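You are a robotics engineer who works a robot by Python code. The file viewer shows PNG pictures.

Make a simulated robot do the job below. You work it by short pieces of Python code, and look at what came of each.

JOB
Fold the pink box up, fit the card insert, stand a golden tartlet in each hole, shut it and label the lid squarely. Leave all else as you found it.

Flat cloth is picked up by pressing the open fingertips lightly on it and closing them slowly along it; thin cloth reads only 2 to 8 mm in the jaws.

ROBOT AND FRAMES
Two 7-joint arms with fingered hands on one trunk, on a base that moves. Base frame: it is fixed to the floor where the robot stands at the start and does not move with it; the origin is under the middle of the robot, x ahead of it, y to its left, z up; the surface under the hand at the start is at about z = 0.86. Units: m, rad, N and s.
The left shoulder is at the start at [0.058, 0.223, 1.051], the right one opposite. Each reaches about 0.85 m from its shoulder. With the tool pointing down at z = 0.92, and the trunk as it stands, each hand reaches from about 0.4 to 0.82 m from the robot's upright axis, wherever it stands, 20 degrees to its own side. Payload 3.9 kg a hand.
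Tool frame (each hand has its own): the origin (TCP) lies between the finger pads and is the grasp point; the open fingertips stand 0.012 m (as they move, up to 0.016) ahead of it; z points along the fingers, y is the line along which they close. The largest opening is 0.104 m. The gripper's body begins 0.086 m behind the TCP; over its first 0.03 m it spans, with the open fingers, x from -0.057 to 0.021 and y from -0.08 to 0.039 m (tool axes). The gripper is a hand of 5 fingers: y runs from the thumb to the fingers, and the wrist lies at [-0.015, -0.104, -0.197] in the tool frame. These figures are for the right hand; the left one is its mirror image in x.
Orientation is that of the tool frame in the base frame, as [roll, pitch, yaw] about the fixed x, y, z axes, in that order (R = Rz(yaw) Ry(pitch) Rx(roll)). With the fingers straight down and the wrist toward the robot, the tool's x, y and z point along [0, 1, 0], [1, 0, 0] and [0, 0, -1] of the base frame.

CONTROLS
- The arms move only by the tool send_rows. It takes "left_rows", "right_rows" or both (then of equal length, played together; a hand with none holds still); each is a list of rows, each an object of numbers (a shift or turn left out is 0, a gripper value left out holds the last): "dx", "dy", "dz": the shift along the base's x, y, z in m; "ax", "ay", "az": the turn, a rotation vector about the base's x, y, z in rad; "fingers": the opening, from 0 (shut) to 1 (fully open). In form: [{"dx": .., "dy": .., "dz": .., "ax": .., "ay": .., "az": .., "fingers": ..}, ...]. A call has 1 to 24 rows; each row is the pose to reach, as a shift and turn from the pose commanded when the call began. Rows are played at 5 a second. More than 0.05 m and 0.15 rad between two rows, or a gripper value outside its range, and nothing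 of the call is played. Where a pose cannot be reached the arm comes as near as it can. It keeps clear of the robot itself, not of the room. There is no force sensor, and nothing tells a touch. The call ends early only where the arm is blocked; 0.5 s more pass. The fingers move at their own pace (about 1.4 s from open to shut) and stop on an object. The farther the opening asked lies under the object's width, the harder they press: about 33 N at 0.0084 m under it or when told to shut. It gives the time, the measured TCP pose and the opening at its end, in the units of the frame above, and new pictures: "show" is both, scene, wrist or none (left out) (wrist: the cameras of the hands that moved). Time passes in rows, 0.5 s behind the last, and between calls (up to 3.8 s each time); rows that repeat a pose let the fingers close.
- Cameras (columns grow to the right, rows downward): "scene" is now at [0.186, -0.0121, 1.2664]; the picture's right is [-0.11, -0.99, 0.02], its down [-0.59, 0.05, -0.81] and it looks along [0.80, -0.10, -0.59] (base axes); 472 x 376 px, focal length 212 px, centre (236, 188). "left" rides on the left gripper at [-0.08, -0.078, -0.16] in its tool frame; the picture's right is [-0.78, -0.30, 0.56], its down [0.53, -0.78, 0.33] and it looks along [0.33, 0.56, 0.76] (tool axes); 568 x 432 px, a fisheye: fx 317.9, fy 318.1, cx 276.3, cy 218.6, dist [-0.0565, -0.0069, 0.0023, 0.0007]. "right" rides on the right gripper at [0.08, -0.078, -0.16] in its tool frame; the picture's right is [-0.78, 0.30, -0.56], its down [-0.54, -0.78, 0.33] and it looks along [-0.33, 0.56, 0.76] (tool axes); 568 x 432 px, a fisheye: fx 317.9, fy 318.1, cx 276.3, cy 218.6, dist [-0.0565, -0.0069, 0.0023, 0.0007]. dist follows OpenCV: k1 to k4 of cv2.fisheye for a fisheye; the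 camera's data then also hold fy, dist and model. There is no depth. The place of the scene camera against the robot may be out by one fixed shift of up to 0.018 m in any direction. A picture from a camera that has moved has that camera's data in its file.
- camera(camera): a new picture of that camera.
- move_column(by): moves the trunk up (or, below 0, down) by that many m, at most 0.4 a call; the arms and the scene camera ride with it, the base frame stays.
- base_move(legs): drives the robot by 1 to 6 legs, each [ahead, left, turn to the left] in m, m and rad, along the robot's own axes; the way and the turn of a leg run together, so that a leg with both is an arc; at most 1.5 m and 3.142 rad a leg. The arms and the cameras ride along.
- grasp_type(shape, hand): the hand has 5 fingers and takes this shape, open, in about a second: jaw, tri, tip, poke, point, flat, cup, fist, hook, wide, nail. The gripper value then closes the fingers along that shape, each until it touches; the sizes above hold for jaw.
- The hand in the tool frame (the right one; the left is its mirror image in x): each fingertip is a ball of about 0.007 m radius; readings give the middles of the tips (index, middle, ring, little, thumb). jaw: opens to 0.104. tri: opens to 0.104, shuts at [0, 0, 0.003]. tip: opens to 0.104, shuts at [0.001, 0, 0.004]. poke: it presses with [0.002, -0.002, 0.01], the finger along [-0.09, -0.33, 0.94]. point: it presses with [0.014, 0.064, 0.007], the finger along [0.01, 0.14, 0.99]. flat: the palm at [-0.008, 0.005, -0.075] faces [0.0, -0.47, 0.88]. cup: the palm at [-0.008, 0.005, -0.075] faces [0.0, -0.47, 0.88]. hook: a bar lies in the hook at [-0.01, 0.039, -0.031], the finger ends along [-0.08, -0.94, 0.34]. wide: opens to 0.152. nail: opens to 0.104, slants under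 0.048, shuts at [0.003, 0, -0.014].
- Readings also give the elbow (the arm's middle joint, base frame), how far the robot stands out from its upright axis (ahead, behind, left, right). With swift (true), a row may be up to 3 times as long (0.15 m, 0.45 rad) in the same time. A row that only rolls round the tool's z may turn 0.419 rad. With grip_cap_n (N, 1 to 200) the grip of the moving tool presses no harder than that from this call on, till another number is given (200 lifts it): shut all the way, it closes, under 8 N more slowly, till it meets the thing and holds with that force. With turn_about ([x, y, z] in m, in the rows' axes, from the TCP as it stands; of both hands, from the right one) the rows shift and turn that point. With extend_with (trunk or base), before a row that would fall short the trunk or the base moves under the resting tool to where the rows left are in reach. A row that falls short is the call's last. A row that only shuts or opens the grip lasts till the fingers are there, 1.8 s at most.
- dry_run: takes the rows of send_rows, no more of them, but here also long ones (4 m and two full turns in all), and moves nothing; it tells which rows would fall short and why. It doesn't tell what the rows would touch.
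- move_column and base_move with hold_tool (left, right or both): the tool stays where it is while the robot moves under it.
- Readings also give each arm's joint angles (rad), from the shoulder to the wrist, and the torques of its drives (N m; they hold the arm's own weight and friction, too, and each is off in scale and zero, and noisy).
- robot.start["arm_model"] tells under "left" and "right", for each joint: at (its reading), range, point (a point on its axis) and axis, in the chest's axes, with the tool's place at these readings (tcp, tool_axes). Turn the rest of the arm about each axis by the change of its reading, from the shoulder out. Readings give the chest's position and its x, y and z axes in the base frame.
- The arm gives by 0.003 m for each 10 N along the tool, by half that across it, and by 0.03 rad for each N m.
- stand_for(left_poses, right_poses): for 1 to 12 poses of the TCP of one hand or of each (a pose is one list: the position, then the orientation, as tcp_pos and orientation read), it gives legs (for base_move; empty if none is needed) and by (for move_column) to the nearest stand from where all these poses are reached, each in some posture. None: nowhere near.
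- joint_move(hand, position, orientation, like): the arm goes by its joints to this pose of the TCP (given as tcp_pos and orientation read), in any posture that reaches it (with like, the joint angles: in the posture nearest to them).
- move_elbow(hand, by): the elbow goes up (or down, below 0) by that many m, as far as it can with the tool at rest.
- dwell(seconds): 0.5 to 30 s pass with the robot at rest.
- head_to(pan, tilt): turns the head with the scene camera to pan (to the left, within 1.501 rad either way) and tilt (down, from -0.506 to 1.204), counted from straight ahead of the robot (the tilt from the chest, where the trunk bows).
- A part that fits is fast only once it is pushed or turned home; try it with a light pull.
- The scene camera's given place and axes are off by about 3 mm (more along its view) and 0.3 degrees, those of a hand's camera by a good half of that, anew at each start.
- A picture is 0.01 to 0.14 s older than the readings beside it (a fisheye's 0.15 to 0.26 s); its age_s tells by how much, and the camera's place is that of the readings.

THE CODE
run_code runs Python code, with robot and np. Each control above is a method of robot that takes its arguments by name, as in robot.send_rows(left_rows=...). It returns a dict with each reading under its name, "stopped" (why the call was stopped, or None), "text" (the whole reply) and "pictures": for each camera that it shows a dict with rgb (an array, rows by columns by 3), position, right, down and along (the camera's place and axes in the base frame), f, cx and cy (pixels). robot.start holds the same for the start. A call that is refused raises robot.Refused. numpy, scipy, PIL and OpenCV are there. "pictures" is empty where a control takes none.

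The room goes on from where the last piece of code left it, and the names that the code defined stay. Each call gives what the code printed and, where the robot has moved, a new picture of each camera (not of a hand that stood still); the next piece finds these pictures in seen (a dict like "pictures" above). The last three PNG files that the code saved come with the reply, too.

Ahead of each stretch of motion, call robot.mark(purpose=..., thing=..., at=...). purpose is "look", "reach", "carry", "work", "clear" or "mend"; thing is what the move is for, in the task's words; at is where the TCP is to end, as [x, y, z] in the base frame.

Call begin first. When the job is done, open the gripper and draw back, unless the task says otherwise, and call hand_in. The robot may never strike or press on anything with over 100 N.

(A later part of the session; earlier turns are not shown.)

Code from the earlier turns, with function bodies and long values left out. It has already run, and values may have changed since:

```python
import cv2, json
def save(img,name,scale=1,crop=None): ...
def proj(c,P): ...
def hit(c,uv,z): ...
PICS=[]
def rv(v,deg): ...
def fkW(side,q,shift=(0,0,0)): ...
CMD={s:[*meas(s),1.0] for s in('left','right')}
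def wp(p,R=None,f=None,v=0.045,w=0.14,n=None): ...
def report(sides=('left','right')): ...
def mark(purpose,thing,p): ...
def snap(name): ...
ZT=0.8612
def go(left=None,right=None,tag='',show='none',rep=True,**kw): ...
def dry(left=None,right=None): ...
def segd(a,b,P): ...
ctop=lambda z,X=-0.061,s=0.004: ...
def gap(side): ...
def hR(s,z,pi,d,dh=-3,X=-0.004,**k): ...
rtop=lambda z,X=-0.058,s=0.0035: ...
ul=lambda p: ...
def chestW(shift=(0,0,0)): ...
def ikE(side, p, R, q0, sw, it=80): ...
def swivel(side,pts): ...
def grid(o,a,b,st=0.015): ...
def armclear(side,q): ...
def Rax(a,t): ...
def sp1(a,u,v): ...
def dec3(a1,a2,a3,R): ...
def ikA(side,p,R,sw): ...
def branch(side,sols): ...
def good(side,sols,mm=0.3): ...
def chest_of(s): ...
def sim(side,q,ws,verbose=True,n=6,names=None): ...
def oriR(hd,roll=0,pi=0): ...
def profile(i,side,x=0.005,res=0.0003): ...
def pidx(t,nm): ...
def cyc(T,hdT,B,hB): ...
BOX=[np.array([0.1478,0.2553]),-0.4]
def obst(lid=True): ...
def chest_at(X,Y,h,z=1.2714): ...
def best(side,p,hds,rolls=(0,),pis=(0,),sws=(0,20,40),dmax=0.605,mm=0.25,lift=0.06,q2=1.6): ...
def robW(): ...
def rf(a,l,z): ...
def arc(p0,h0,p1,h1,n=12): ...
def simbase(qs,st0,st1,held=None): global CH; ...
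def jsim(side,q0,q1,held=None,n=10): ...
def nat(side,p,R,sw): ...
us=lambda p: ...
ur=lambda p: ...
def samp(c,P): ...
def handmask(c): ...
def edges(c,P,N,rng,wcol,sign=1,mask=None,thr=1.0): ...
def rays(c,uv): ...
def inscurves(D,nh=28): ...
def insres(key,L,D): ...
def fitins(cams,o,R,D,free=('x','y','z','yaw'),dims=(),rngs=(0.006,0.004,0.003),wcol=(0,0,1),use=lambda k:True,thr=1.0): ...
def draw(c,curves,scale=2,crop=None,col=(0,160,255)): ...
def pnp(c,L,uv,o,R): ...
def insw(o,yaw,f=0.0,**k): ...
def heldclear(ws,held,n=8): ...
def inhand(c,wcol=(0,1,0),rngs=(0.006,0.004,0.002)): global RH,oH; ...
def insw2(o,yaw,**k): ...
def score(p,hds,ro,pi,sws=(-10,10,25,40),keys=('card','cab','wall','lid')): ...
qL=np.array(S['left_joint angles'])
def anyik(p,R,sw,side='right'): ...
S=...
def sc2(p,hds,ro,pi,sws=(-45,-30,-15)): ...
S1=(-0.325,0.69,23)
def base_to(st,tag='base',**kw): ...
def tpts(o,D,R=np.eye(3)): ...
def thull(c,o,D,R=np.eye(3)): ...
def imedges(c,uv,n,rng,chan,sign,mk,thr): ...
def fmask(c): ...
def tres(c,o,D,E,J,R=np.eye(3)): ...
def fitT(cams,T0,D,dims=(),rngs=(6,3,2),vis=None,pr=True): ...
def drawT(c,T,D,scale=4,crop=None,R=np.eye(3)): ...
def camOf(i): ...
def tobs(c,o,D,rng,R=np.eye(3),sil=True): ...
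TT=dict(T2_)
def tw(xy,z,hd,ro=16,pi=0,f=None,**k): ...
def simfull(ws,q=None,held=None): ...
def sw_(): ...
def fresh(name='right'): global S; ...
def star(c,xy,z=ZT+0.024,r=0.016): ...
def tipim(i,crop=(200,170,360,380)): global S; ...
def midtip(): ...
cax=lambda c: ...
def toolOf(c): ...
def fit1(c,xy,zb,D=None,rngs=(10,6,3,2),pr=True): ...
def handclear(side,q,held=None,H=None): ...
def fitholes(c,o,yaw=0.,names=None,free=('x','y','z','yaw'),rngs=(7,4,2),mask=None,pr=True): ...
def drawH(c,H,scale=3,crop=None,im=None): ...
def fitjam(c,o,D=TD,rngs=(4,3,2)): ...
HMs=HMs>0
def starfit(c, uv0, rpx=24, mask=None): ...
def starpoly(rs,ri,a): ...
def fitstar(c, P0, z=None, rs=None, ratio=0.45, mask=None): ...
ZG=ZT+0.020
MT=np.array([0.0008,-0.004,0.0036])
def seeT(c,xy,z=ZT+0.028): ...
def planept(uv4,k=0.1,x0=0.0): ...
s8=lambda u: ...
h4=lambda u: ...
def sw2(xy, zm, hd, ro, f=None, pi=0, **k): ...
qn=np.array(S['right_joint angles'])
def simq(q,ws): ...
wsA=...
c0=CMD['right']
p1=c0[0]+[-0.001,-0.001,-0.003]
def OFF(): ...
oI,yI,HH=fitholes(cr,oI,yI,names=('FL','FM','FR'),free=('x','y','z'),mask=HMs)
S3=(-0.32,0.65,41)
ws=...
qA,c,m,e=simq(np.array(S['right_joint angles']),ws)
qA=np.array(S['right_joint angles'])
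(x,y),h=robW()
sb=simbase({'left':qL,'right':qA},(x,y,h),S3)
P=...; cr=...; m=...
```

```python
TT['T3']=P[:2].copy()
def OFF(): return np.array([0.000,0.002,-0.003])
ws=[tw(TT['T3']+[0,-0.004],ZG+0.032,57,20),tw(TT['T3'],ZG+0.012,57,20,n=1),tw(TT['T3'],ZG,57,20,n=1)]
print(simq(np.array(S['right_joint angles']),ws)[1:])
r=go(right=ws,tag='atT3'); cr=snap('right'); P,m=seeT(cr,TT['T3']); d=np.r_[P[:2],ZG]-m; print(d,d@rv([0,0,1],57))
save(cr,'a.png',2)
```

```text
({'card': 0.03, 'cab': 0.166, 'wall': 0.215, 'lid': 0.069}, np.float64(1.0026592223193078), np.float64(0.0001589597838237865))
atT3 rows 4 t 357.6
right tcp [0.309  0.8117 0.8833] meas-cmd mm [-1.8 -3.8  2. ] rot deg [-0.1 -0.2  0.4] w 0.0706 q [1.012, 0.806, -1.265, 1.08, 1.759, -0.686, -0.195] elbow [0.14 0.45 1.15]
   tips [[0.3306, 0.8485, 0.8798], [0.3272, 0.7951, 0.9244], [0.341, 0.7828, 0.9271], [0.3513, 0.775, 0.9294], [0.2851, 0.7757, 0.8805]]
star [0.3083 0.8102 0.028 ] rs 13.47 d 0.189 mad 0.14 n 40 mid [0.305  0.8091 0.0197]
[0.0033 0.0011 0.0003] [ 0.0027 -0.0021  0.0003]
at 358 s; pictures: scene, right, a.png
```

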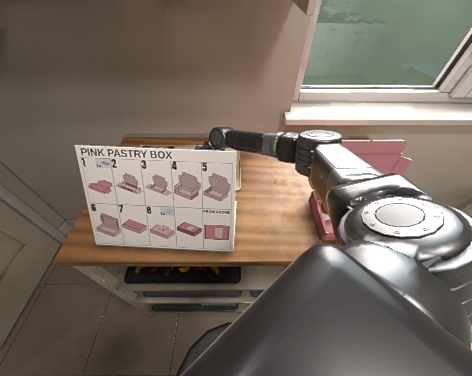

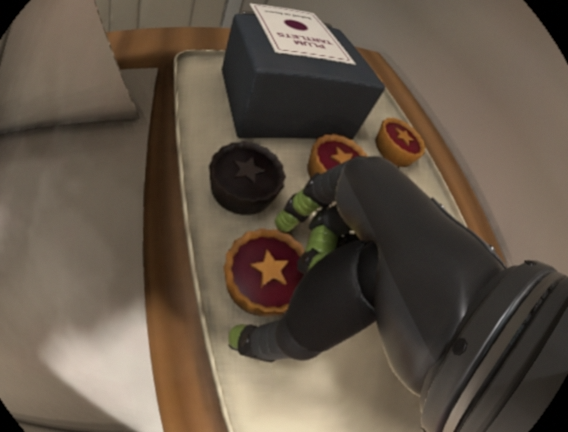

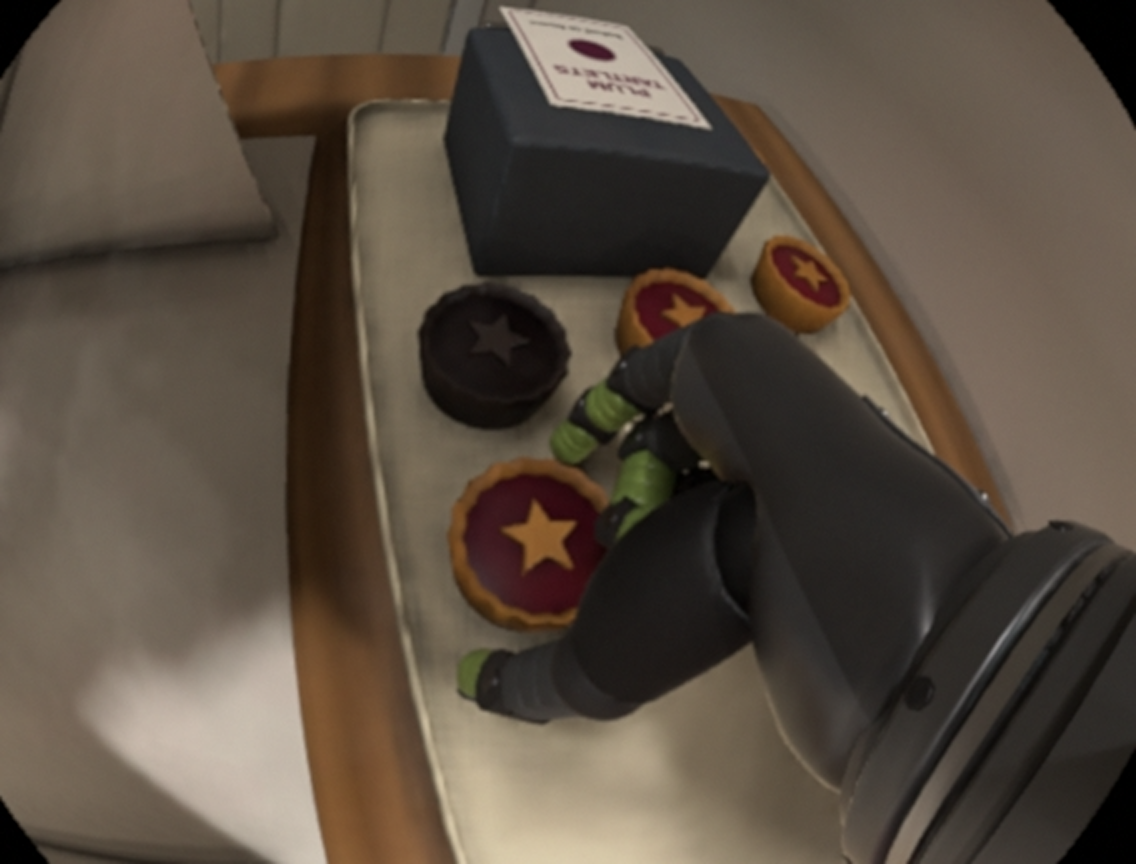

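```python
c0=CMD['right']; p1=c0[0]+d*[0.8,0.8,0]+[0,0,0.0005]
r=go(right=[wp(p1,f=0.66,n=1),wp(p1,f=0.0,n=1)],tag='gripT3',grip_cap_n=4); print(S['right_fingertips'])
cr=snap('right'); P,m=seeT(cr,TT['T3']); p,R=toolOf(cr); sH=(P-p)@R; print(sH.round(4)); save(cr,'a.png',4,(160,150,400,400))
IC=np.array([0.1438,0.2605]); HO={n:np.r_[IC+[sx*0.0377,sy*0.0715]] for n,(sx,sy) in dict(FL=(-1,1),FM=(-1,0),FR=(-1,-1),BL=(1,1),BM=(1,0),BR=(1,-1)).items()}
def OFF(): return np.array([0.001,0.002,-0.003])
c0=CMD['right']
ws=[wp(c0[0]+[0.004,-0.002,0.045],c0[1],n=2),tw([0.315,0.62],0.945,52,20),tw([0.16,0.51],0.965,45,20),tw([0.11,0.39],0.96,45,20),sw2(HO['FL'],ZT+0.075,45,20),sw2(HO['FL'],ZT+0.025,45,20)]
q=simfull(ws); dry(right=ws)
```

```text
gripT3 rows 2 t 359.1
right tcp [0.3089 0.8131 0.883 ] meas-cmd mm [-4.5 -3.3  1.2] rot deg [-0.1 -0.2  0.4] w 0.0487 q [1.016, 0.799, -1.262, 1.068, 1.763, -0.691, -0.202] elbow [0.14 0.45 1.15]
   tips [[0.3233, 0.8384, 0.8795], [0.3283, 0.7964, 0.927], [0.3414, 0.7842, 0.9295], [0.3517, 0.7761, 0.9308], [0.2889, 0.7843, 0.8795]]
[[0.0002, 0.0291, 0.0038], [-0.009, -0.0036, -0.05], [-0.0247, -0.0068, -0.0583], [-0.0365, -0.0081, -0.0639], [0.0001, -0.0351, 0.0037]]
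star [0.3073 0.808  0.028 ] rs 13.20 d 0.188 mad 0.08 n 40 mid [0.3066 0.8097 0.0201]
[ 0.0021 -0.0051 -0.0043]
   0 e0.000 m1.04 sw-6 d0.56 {'card': 0.031, 'cab': 0.182, 'wall': 0.213, 'lid': 0.077} [ 1.1  0.8 -1.3  1.1  1.7 -0.8 -0.1] el [0.15 0.45 1.17]
        hand {'card': 0.065}
   0 e0.000 m0.85 sw7 d0.51 {'card': 0.042, 'cab': 0.165, 'wall': 0.214, 'lid': 0.024} [ 0.9  1.3 -1.2  1.4  2.  -0.7 -0.3] el [0.1  0.3  1.22]
        hand {'card': 0.083}
   0 e0.000 m0.43 sw35 d0.35 {'card': 0.064, 'cab': 0.169, 'wall': 0.243, 'lid': 0.02} [ 0.8  1.9 -1.5  2.1  2.3 -0.2 -0.4] el [-0.    0.21  1.34]
        hand {'card': 0.077, 'lid': 0.066}
   0 e0.000 m0.35 sw34 d0.37 {'card': 0.161, 'cab': 0.248, 'wall': 0.386, 'lid': 0.03} [ 1.2  2.2 -1.9  2.   2.5 -0.5 -1. ] el [-0.11  0.17  1.33]
        hand {'lid': 0.022}
   0 e0.000 m0.31 sw33 d0.41 {'card': 0.27, 'cab': 0.322, 'wall': 0.428, 'lid': 0.066} [ 1.4  2.3 -2.1  1.8  2.5 -0.7 -1.1] el [-0.14  0.16  1.31]
        hand {'lid': 0.042}
   0 e0.000 m0.29 sw34 d0.43 {'card': 0.317, 'cab': 0.363, 'wall': 0.432, 'lid': 0.063} [ 1.5  2.2 -2.3  1.8  2.5 -0.6 -1.2] el [-0.12  0.16  1.27]
        hand {'lid': 0.04}
right every row is in reach
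at 359 s; pictures: scene, right, a.png
```

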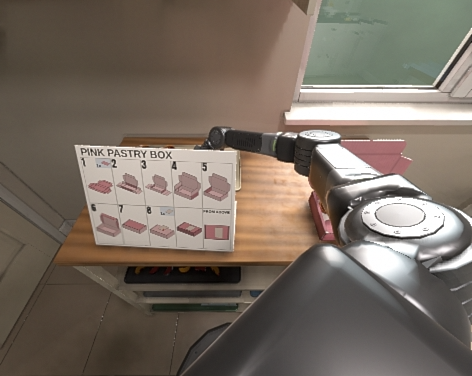

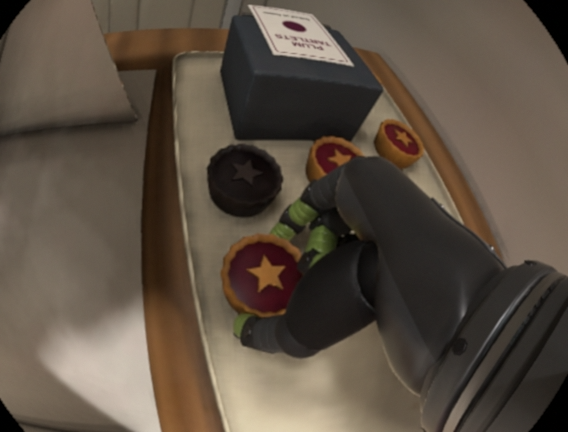

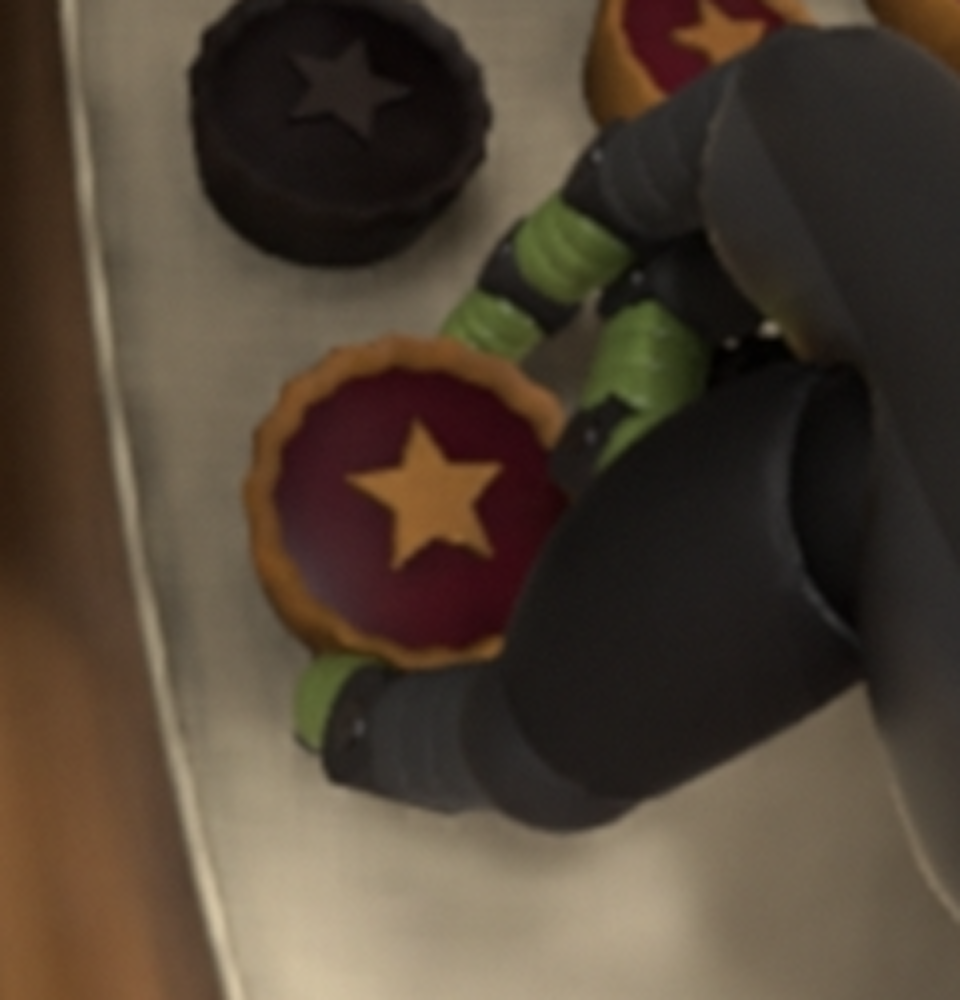

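```python
qn=np.array(S['right_joint angles']); (x,y),h=robW()
ws=[wp(c0[0]+[0.002,-0.002,0.03],c0[1],n=2),tw([0.312,0.775],0.94,58,20)]
qA,c,m,e=simq(qn,ws); print(c,m)
for st in [S1,(-0.33,0.67,20)]:
    print(simbase({'left':qL,'right':qA},(x,y,h),st)); CH=chest_at(*st); print(fkW('right',qA)[0])
    w2=[tw([0.16,0.51],0.96,42,20),tw([0.11,0.39],0.955,45,20),sw2(HO['FL'],ZT+0.075,45,20),sw2(HO['FL'],ZT+0.025,45,20)]
    simfull(w2,qA); CH=None
```

```text
{'card': 0.031, 'cab': 0.169, 'wall': 0.213, 'lid': 0.069} 1.0368492152357724
{'rarmcard': 0.044, 'rarmlid': 0.033, 'rhandcard': 0.086, 'Xmax': np.float64(-0.317)}
[0.3198 0.6207 0.9368]
   0 e0.000 m0.65 sw14 d0.41 {'card': 0.052, 'cab': 0.185, 'wall': 0.254, 'lid': 0.02} [ 0.9  1.5 -1.3  1.9  1.9 -0.6 -0.2] el [-0.07  0.2   1.25]
        hand {'card': 0.077, 'lid': 0.061}
   0 e0.000 m0.36 sw30 d0.42 {'card': 0.162, 'cab': 0.255, 'wall': 0.388, 'lid': 0.032} [ 0.8  1.8 -1.5  1.8  2.5 -0.6 -0.9] el [-0.14  0.18  1.31]
        hand {'lid': 0.021}
   0 e0.000 m0.31 sw29 d0.46 {'card': 0.27, 'cab': 0.324, 'wall': 0.428, 'lid': 0.066} [ 1.2  1.8 -1.8  1.7  2.6 -0.8 -1.1] el [-0.15  0.17  1.29]
        hand {'lid': 0.042}
   0 e0.000 m0.27 sw31 d0.48 {'card': 0.317, 'cab': 0.363, 'wall': 0.432, 'lid': 0.063} [ 1.6  1.7 -2.3  1.6  2.6 -0.7 -1.2] el [-0.14  0.17  1.26]
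        hand {'lid': 0.04}
{'rarmcard': 0.044, 'rarmlid': 0.01, 'rhandcard': 0.086, 'rhandlid': 0.116, 'Xmax': np.float64(-0.317)}
[0.3102 0.5671 0.9368]
   0 e0.000 m0.68 sw8 d0.42 {'card': 0.087, 'cab': 0.19, 'wall': 0.264, 'lid': 0.003} [ 0.9  1.4 -1.3  1.8  1.8 -0.6 -0.1] el [-0.07  0.19  1.23]
        hand {'lid': 0.061}
   0 e0.000 m0.53 sw24 d0.42 {'card': 0.162, 'cab': 0.255, 'wall': 0.388, 'lid': 0.032} [ 0.8  1.7 -1.3  1.8  2.3 -0.6 -0.7] el [-0.14  0.15  1.29]
        hand {'lid': 0.021}
   0 e0.000 m0.31 sw30 d0.45 {'card': 0.27, 'cab': 0.324, 'wall': 0.428, 'lid': 0.066} [ 0.8  1.7 -1.4  1.7  2.6 -0.7 -1. ] el [-0.15  0.15  1.29]
        hand {'lid': 0.042}
   0 e0.000 m0.20 sw34 d0.47 {'card': 0.317, 'cab': 0.363, 'wall': 0.432, 'lid': 0.063} [ 0.8  1.6 -1.6  1.6  2.7 -0.6 -1.2] el [-0.13  0.16  1.27]
        hand {'lid': 0.04}
at 359 s; pictures: none, as the robot has not moved
```

```python
print(BOX); BOX=[np.array([0.145,0.2602]),0.0] if isinstance(BOX[0],np.ndarray) else [[0.145,0.2602],0.0]; OB=obst(True)
mark('carry','golden tartlet',sw2(HO['FL'],ZT+0.025,45,20)['p'])
r=go(right=ws,tag='liftT3'); qA=np.array(S['right_joint angles']); (x,y),h=robW()
sb=simbase({'left':qL,'right':qA},(x,y,h),S1); print(sb); assert S['right_width']>0.044 and min(v for k,v in sb.items() if k!='Xmax')>0.02
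base_to(S1,'toS1b'); report(['right'])
w2=[tw([0.19,0.55],0.975,42,20),tw([0.115,0.46],0.975,43,20),tw([0.10,0.38],0.955,45,20),sw2(HO['FL'],ZT+0.075,45,20),sw2(HO['FL'],ZT+0.052,45,20),sw2(HO['FL'],ZT+0.025,45,20)]
simfull(w2); dry(right=w2)
```

```text
[array([0.1478, 0.2553]), -0.4]
liftT3 rows 4 t 360.5
right tcp [0.3148 0.7784 0.9438] meas-cmd mm [-2.  -1.   3.7] rot deg [-0.2  0.   0.2] w 0.0471 q [1.091, 0.949, -1.269, 1.227, 1.785, -0.777, -0.148] elbow [0.15 0.42 1.19]
   tips [[0.3289, 0.8039, 0.9402], [0.3358, 0.761, 0.9915], [0.3489, 0.7498, 0.9939], [0.3602, 0.7433, 0.9962], [0.2952, 0.7492, 0.9404]]
{'rarmcard': 0.04, 'rarmlid': 0.035, 'rhandcard': 0.083, 'Xmax': np.float64(-0.317)}
robot [-0.3265  0.6906] 23.490251847499685
right tcp [0.3168 0.6244 0.9434] meas-cmd mm [-2.2 -0.3  3.7] rot deg [-0.1  0.1  0.2] w 0.0475 q [1.089, 0.951, -1.269, 1.229, 1.787, -0.778, -0.15] elbow [0.04 0.33 1.18]
   tips [[0.3378, 0.6445, 0.9398], [0.3317, 0.6014, 0.991], [0.3409, 0.5867, 0.9933], [0.3497, 0.5771, 0.9956], [0.2893, 0.6025, 0.94]]
   0 e0.000 m0.71 sw7 d0.42 {'card': 0.045, 'cab': 0.176, 'wall': 0.253, 'lid': 0.033} [ 1.   1.4 -1.3  1.8  1.8 -0.7 -0. ] el [-0.04  0.22  1.24]
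        hand {'card': 0.068}
   0 e0.000 m0.54 sw22 d0.38 {'card': 0.119, 'cab': 0.219, 'wall': 0.363, 'lid': 0.031} [ 0.9  1.7 -1.4  2.   2.1 -0.5 -0.4] el [-0.12  0.18  1.3 ]
        hand {'card': 0.094, 'lid': 0.036}
   0 e0.000 m0.37 sw29 d0.42 {'card': 0.205, 'cab': 0.287, 'wall': 0.427, 'lid': 0.063} [ 1.   1.8 -1.6  1.8  2.5 -0.6 -0.9] el [-0.15  0.17  1.31]
        hand {'lid': 0.038}
   0 e0.000 m0.31 sw29 d0.46 {'card': 0.279, 'cab': 0.334, 'wall': 0.432, 'lid': 0.064} [ 1.2  1.8 -1.8  1.6  2.6 -0.8 -1.1] el [-0.15  0.17  1.29]
        hand {'lid': 0.041}
   0 e0.000 m0.31 sw30 d0.47 {'card': 0.317, 'cab': 0.361, 'wall': 0.432, 'lid': 0.062} [ 1.4  1.8 -2.   1.6  2.6 -0.7 -1.1] el [-0.15  0.17  1.27]
        hand {'lid': 0.039}
   0 e0.000 m0.26 sw32 d0.48 {'card': 0.318, 'cab': 0.374, 'wall': 0.432, 'lid': 0.06} [ 1.6  1.7 -2.3  1.6  2.6 -0.7 -1.2] el [-0.14  0.17  1.26]
        hand {'lid': 0.037}
right every row is in reach
at 362 s; pictures: scene, right, left
```

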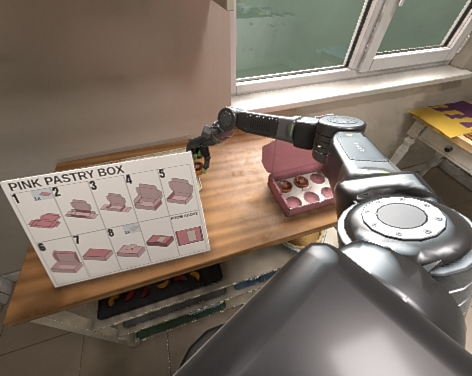

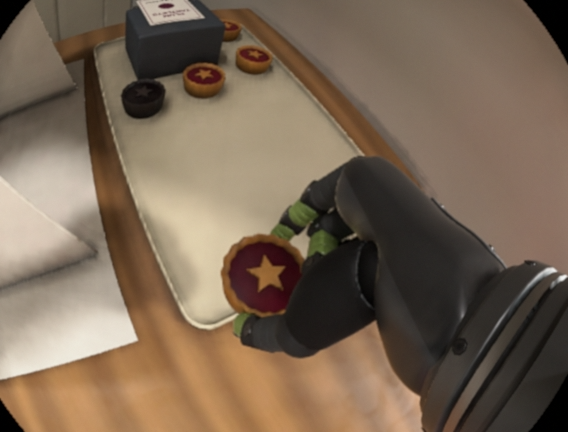

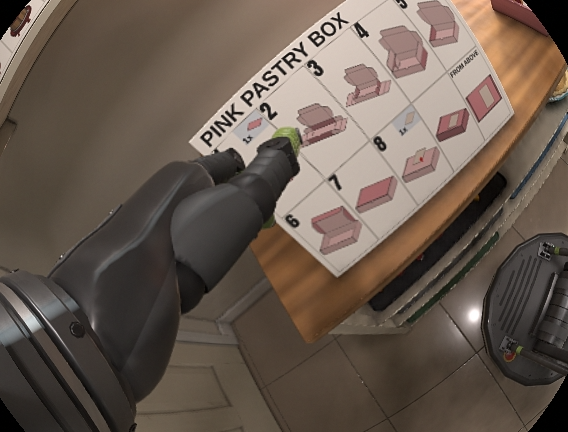

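```python
w2=[tw([0.19,0.55],0.975,42,20),tw([0.115,0.46],0.975,42,20),tw([0.10,0.38],0.955,42,20),sw2(HO['FL'],ZT+0.078,42,20),sw2(HO['FL'],ZT+0.052,42,20)]
r=go(right=w2,tag='hovFL'); print('sw',sw_())
def starpx(c,uv0,rad=26):
    im=c['rgb'].astype(float); Y,X=np.indices(im.shape[:2]); uv=np.array(uv0,float)
    w0=np.clip(((im[...,1]-im[...,2])/(im[...,0]+8)-0.10)*8,0,1)
    for _ in range(4): w=w0*(np.hypot(X-uv[0],Y-uv[1])<rad); uv=np.array([(w*X).sum(),(w*Y).sum()])/w.sum()
    return uv
def aim(name,names,show=True):
    global oI,yI,HH,cr
    cr=snap('right'); oI,yI,HH=fitholes(cr,np.r_[IC,ZT+0.012],0.,names=names,rngs=(9,5,3,2))
    p,R=toolOf(cr); uv=starpx(cr,proj(cr,p+R@sH)); Ps=hit(cr,uv,(p+R@sH)[2]); m=p+R@MT
    print('star px',uv.round(1),'in hand',((Ps-p)@R).round(4),'to hole',(HH[name]-Ps).round(4),'mid',(m-[0,0,ZT]).round(4),'above card %.4f'%(m[2]-oI[2]))
    if show: save(np.hstack([drawH(cr,{},3,(130,110,420,432)),drawH(cr,HH,3,(130,110,420,432))]),'a.png')
    return np.r_[(HH[name]-Ps)[:2],oI[2]+0.0125-m[2]]
d=aim('FL',('FL','FM','FR','BR')); print(d)
```

```text
hovFL rows 12 t 365.5
right tcp [0.107  0.3379 0.9194] meas-cmd mm [-4.3  0.8  6.1] rot deg [-0.4 -0.2  0.1] w 0.0475 q [1.091, 1.794, -1.798, 1.669, 2.644, -0.649, -1.145] elbow [-0.14  0.17  1.3 ]
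   tips [[0.1276, 0.3585, 0.9158], [0.1221, 0.3157, 0.9673], [0.1316, 0.3013, 0.9698], [0.1406, 0.2919, 0.9722], [0.0812, 0.3145, 0.9167]]
sw 34.12960227406317
insert [0.1455 0.2574 0.0137] yaw 0.0 {'FL': 4, 'FM': 37, 'FR': 10, 'BR': 19} mad 0.29
star px [268.8 274.4] in hand [ 0.0012 -0.0053 -0.0047] to hole [ 0.0026 -0.0056 -0.0486] mid [0.1044 0.3371 0.0543] above card 0.0406
[ 0.0026 -0.0056 -0.0281]
at 366 s; pictures: scene, right, a.png
```

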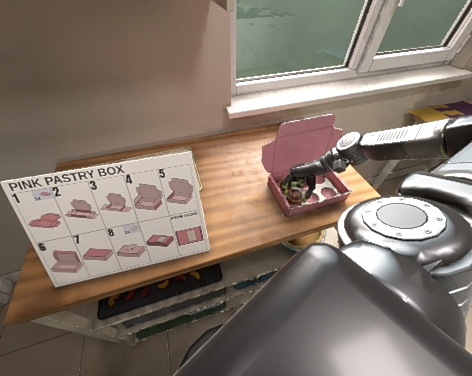

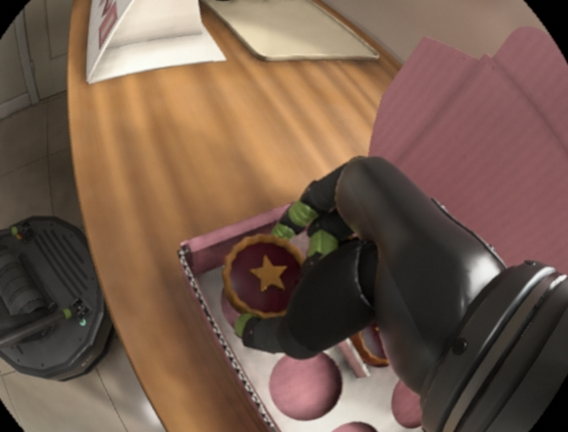

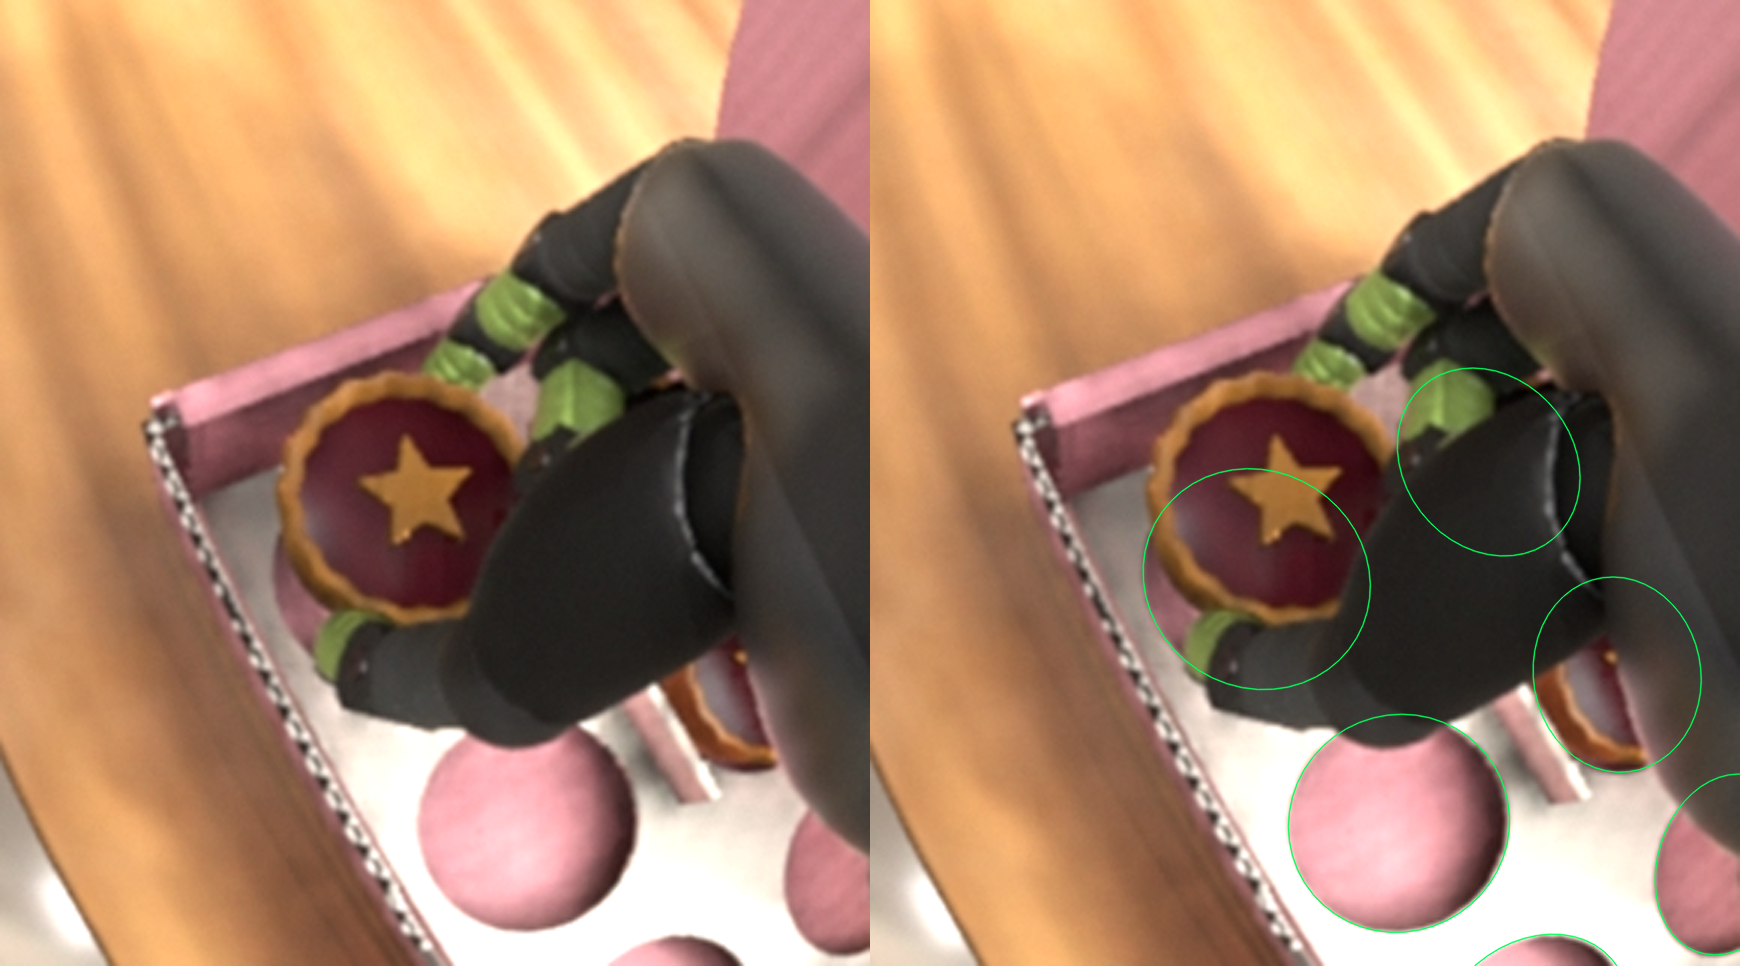

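```python
def lower(d,tag):
    c0=CMD['right']; return go(right=[wp(c0[0]+d*[1,1,0.4],n=1),wp(c0[0]+d,n=2)],tag=tag)
IC=oI[:2].copy(); r=lower(d,'inFL'); print(S['right_joint torques'])
d=aim('FL',('FL','FM','FR','BR')); print(d)
```

```text
inFL rows 3 t 366.5
right tcp [0.1112 0.333  0.8895] meas-cmd mm [-2.7  1.5  4.3] rot deg [-0.4 -0.1  0.1] w 0.0475 q [1.112, 1.724, -1.897, 1.58, 2.765, -0.635, -1.281] elbow [-0.13  0.18  1.28]
   tips [[0.1318, 0.3535, 0.8859], [0.1264, 0.3107, 0.9373], [0.1359, 0.2963, 0.9398], [0.1449, 0.2869, 0.9422], [0.0845, 0.3101, 0.8861]]
[4.58, 7.59, 5.79, -1.68, 0.48, -0.07, 0.02]
insert [0.1455 0.2576 0.0097] yaw 0.5 {'FM': 36, 'FR': 9, 'BR': 10} mad 0.20
star px [269.  274.5] in hand [ 0.0011 -0.0053 -0.0047] to hole [-0.0016 -0.0005 -0.0236] mid [0.108  0.332  0.0253] above card 0.0157
[-0.0016 -0.0005 -0.0032]
at 367 s; pictures: scene, right, a.png
```

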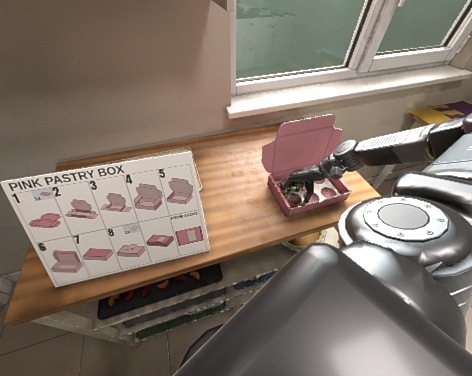

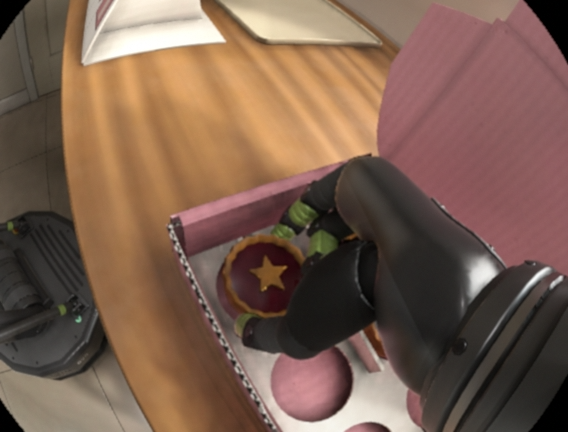

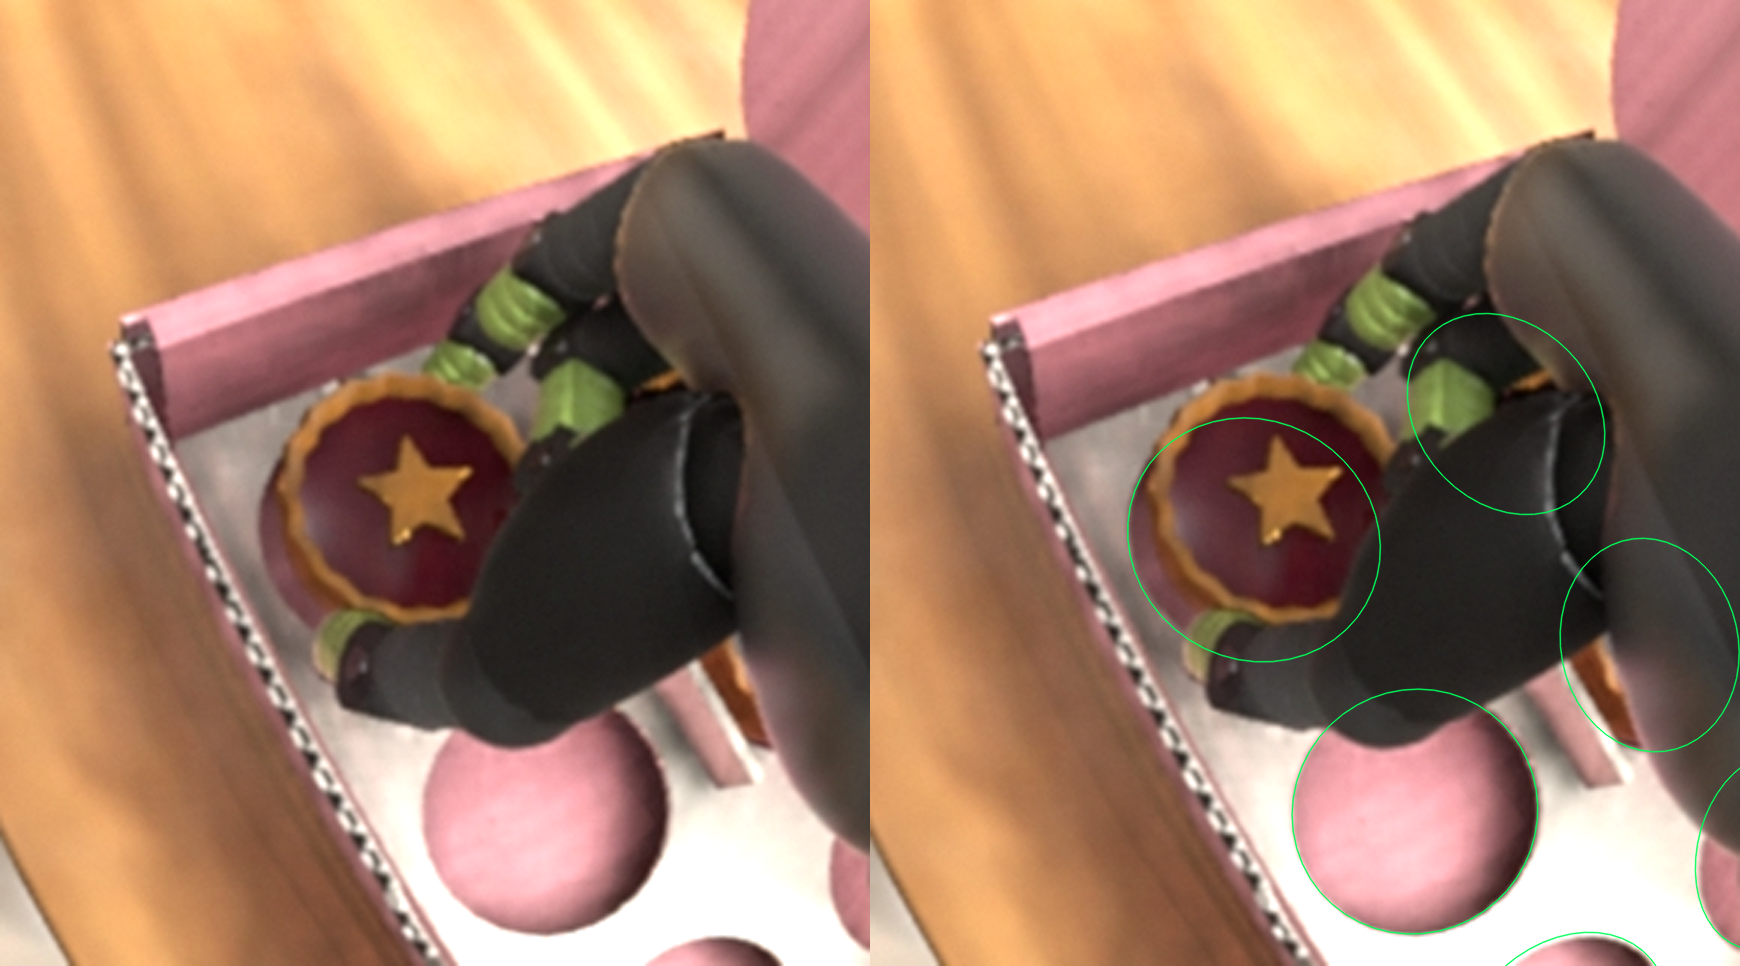

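```python
def release(tag,dd=(0,0,-0.001),up=(0,0,0.05),f=0.53):
    p1=CMD['right'][0]+dd; mark('clear','golden tartlet',p1+up)
    return go(right=[wp(p1,n=1),wp(p1,f=f,n=1),wp(p1+[0,0,0.012],n=1),wp(p1+up,n=1)],tag=tag)
r=release('relFL',(-0.001,0,-0.001))
cr=snap('right'); save(cr,'a.png',2)
rs=[(i,PICS[i][3]['t']) for i in range(254,len(PICS)) if PICS[i][1]=='right']; print(rs)
iA=pidx(356.3,'right') if 0 else None
```

```text
relFL rows 4 t 368.6
right tcp [0.1091 0.3325 0.937 ] meas-cmd mm [-3.7  1.   2.8] rot deg [-0.5 -0.1  0. ] w 0.0556 q [1.082, 1.831, -1.744, 1.682, 2.606, -0.691, -1.098] elbow [-0.16  0.17  1.3 ]
   tips [[0.1334, 0.3567, 0.9331], [0.1218, 0.3117, 0.9787], [0.1327, 0.2966, 0.9819], [0.1403, 0.2848, 0.9842], [0.0817, 0.3097, 0.9345]]
[(254, 318.0), (256, 319.9), (257, 319.9), (258, 320.9), (259, 322.8), (260, 325.3), (263, 328.2), (265, 329.3), (266, 333.2), (268, 337.8), (270, 340.6), (271, 346.2), (272, 347.2), (273, 349.6), (275, 355.7), (276, 357.6), (277, 359.1), (279, 365.5), (280, 366.5), (281, 368.6)]
at 369 s; pictures: scene, right, a.png
```

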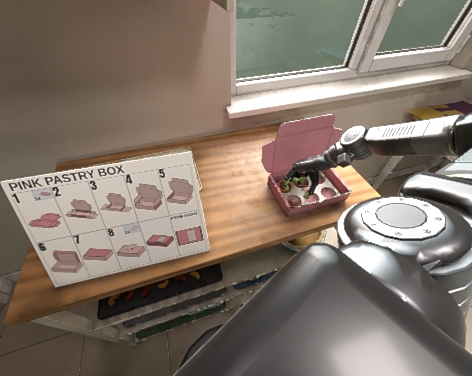

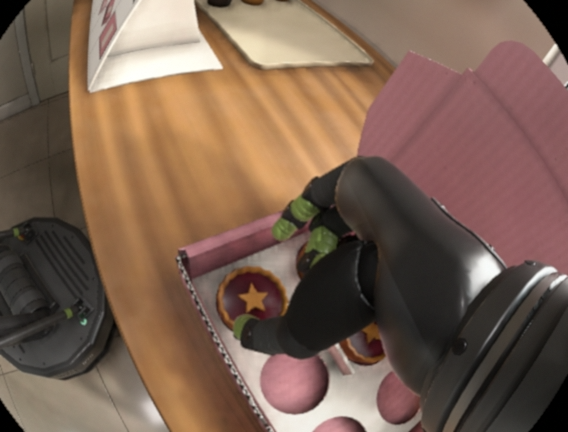

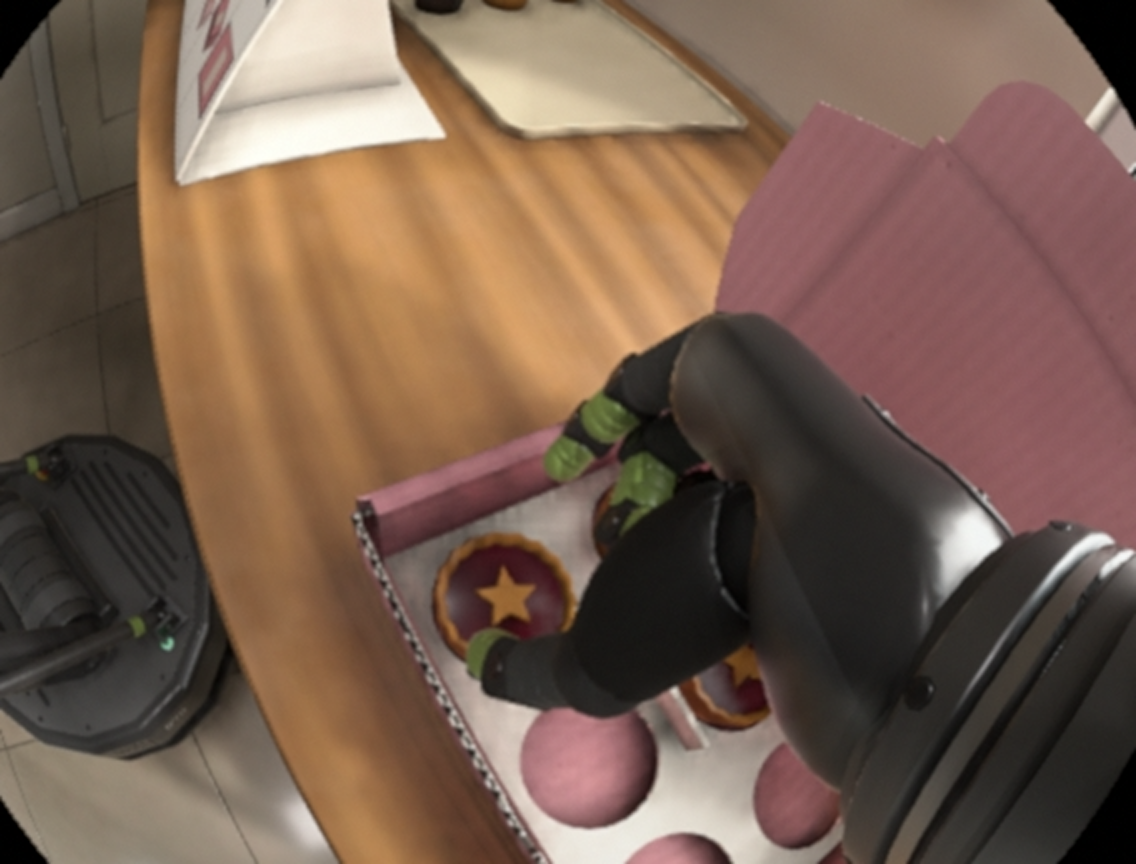

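```python
def crop(i,box,s,gain=1.3): c=camOf(i); return cv2.resize(np.clip(c['rgb'][box[1]:box[3],box[0]:box[2]]*gain,0,255).astype(np.uint8),None,fx=s,fy=s,interpolation=cv2.INTER_CUBIC)
save(crop(276,(200,0,440,180),6,1.8),'a.png'); save(crop(275,(190,20,400,200),6,1.8),'b.png'); save(crop(236,(135,55,275,190),8,1.8),'c.png')
```

```text
at 369 s; pictures: a.png, b.png, c.png
```

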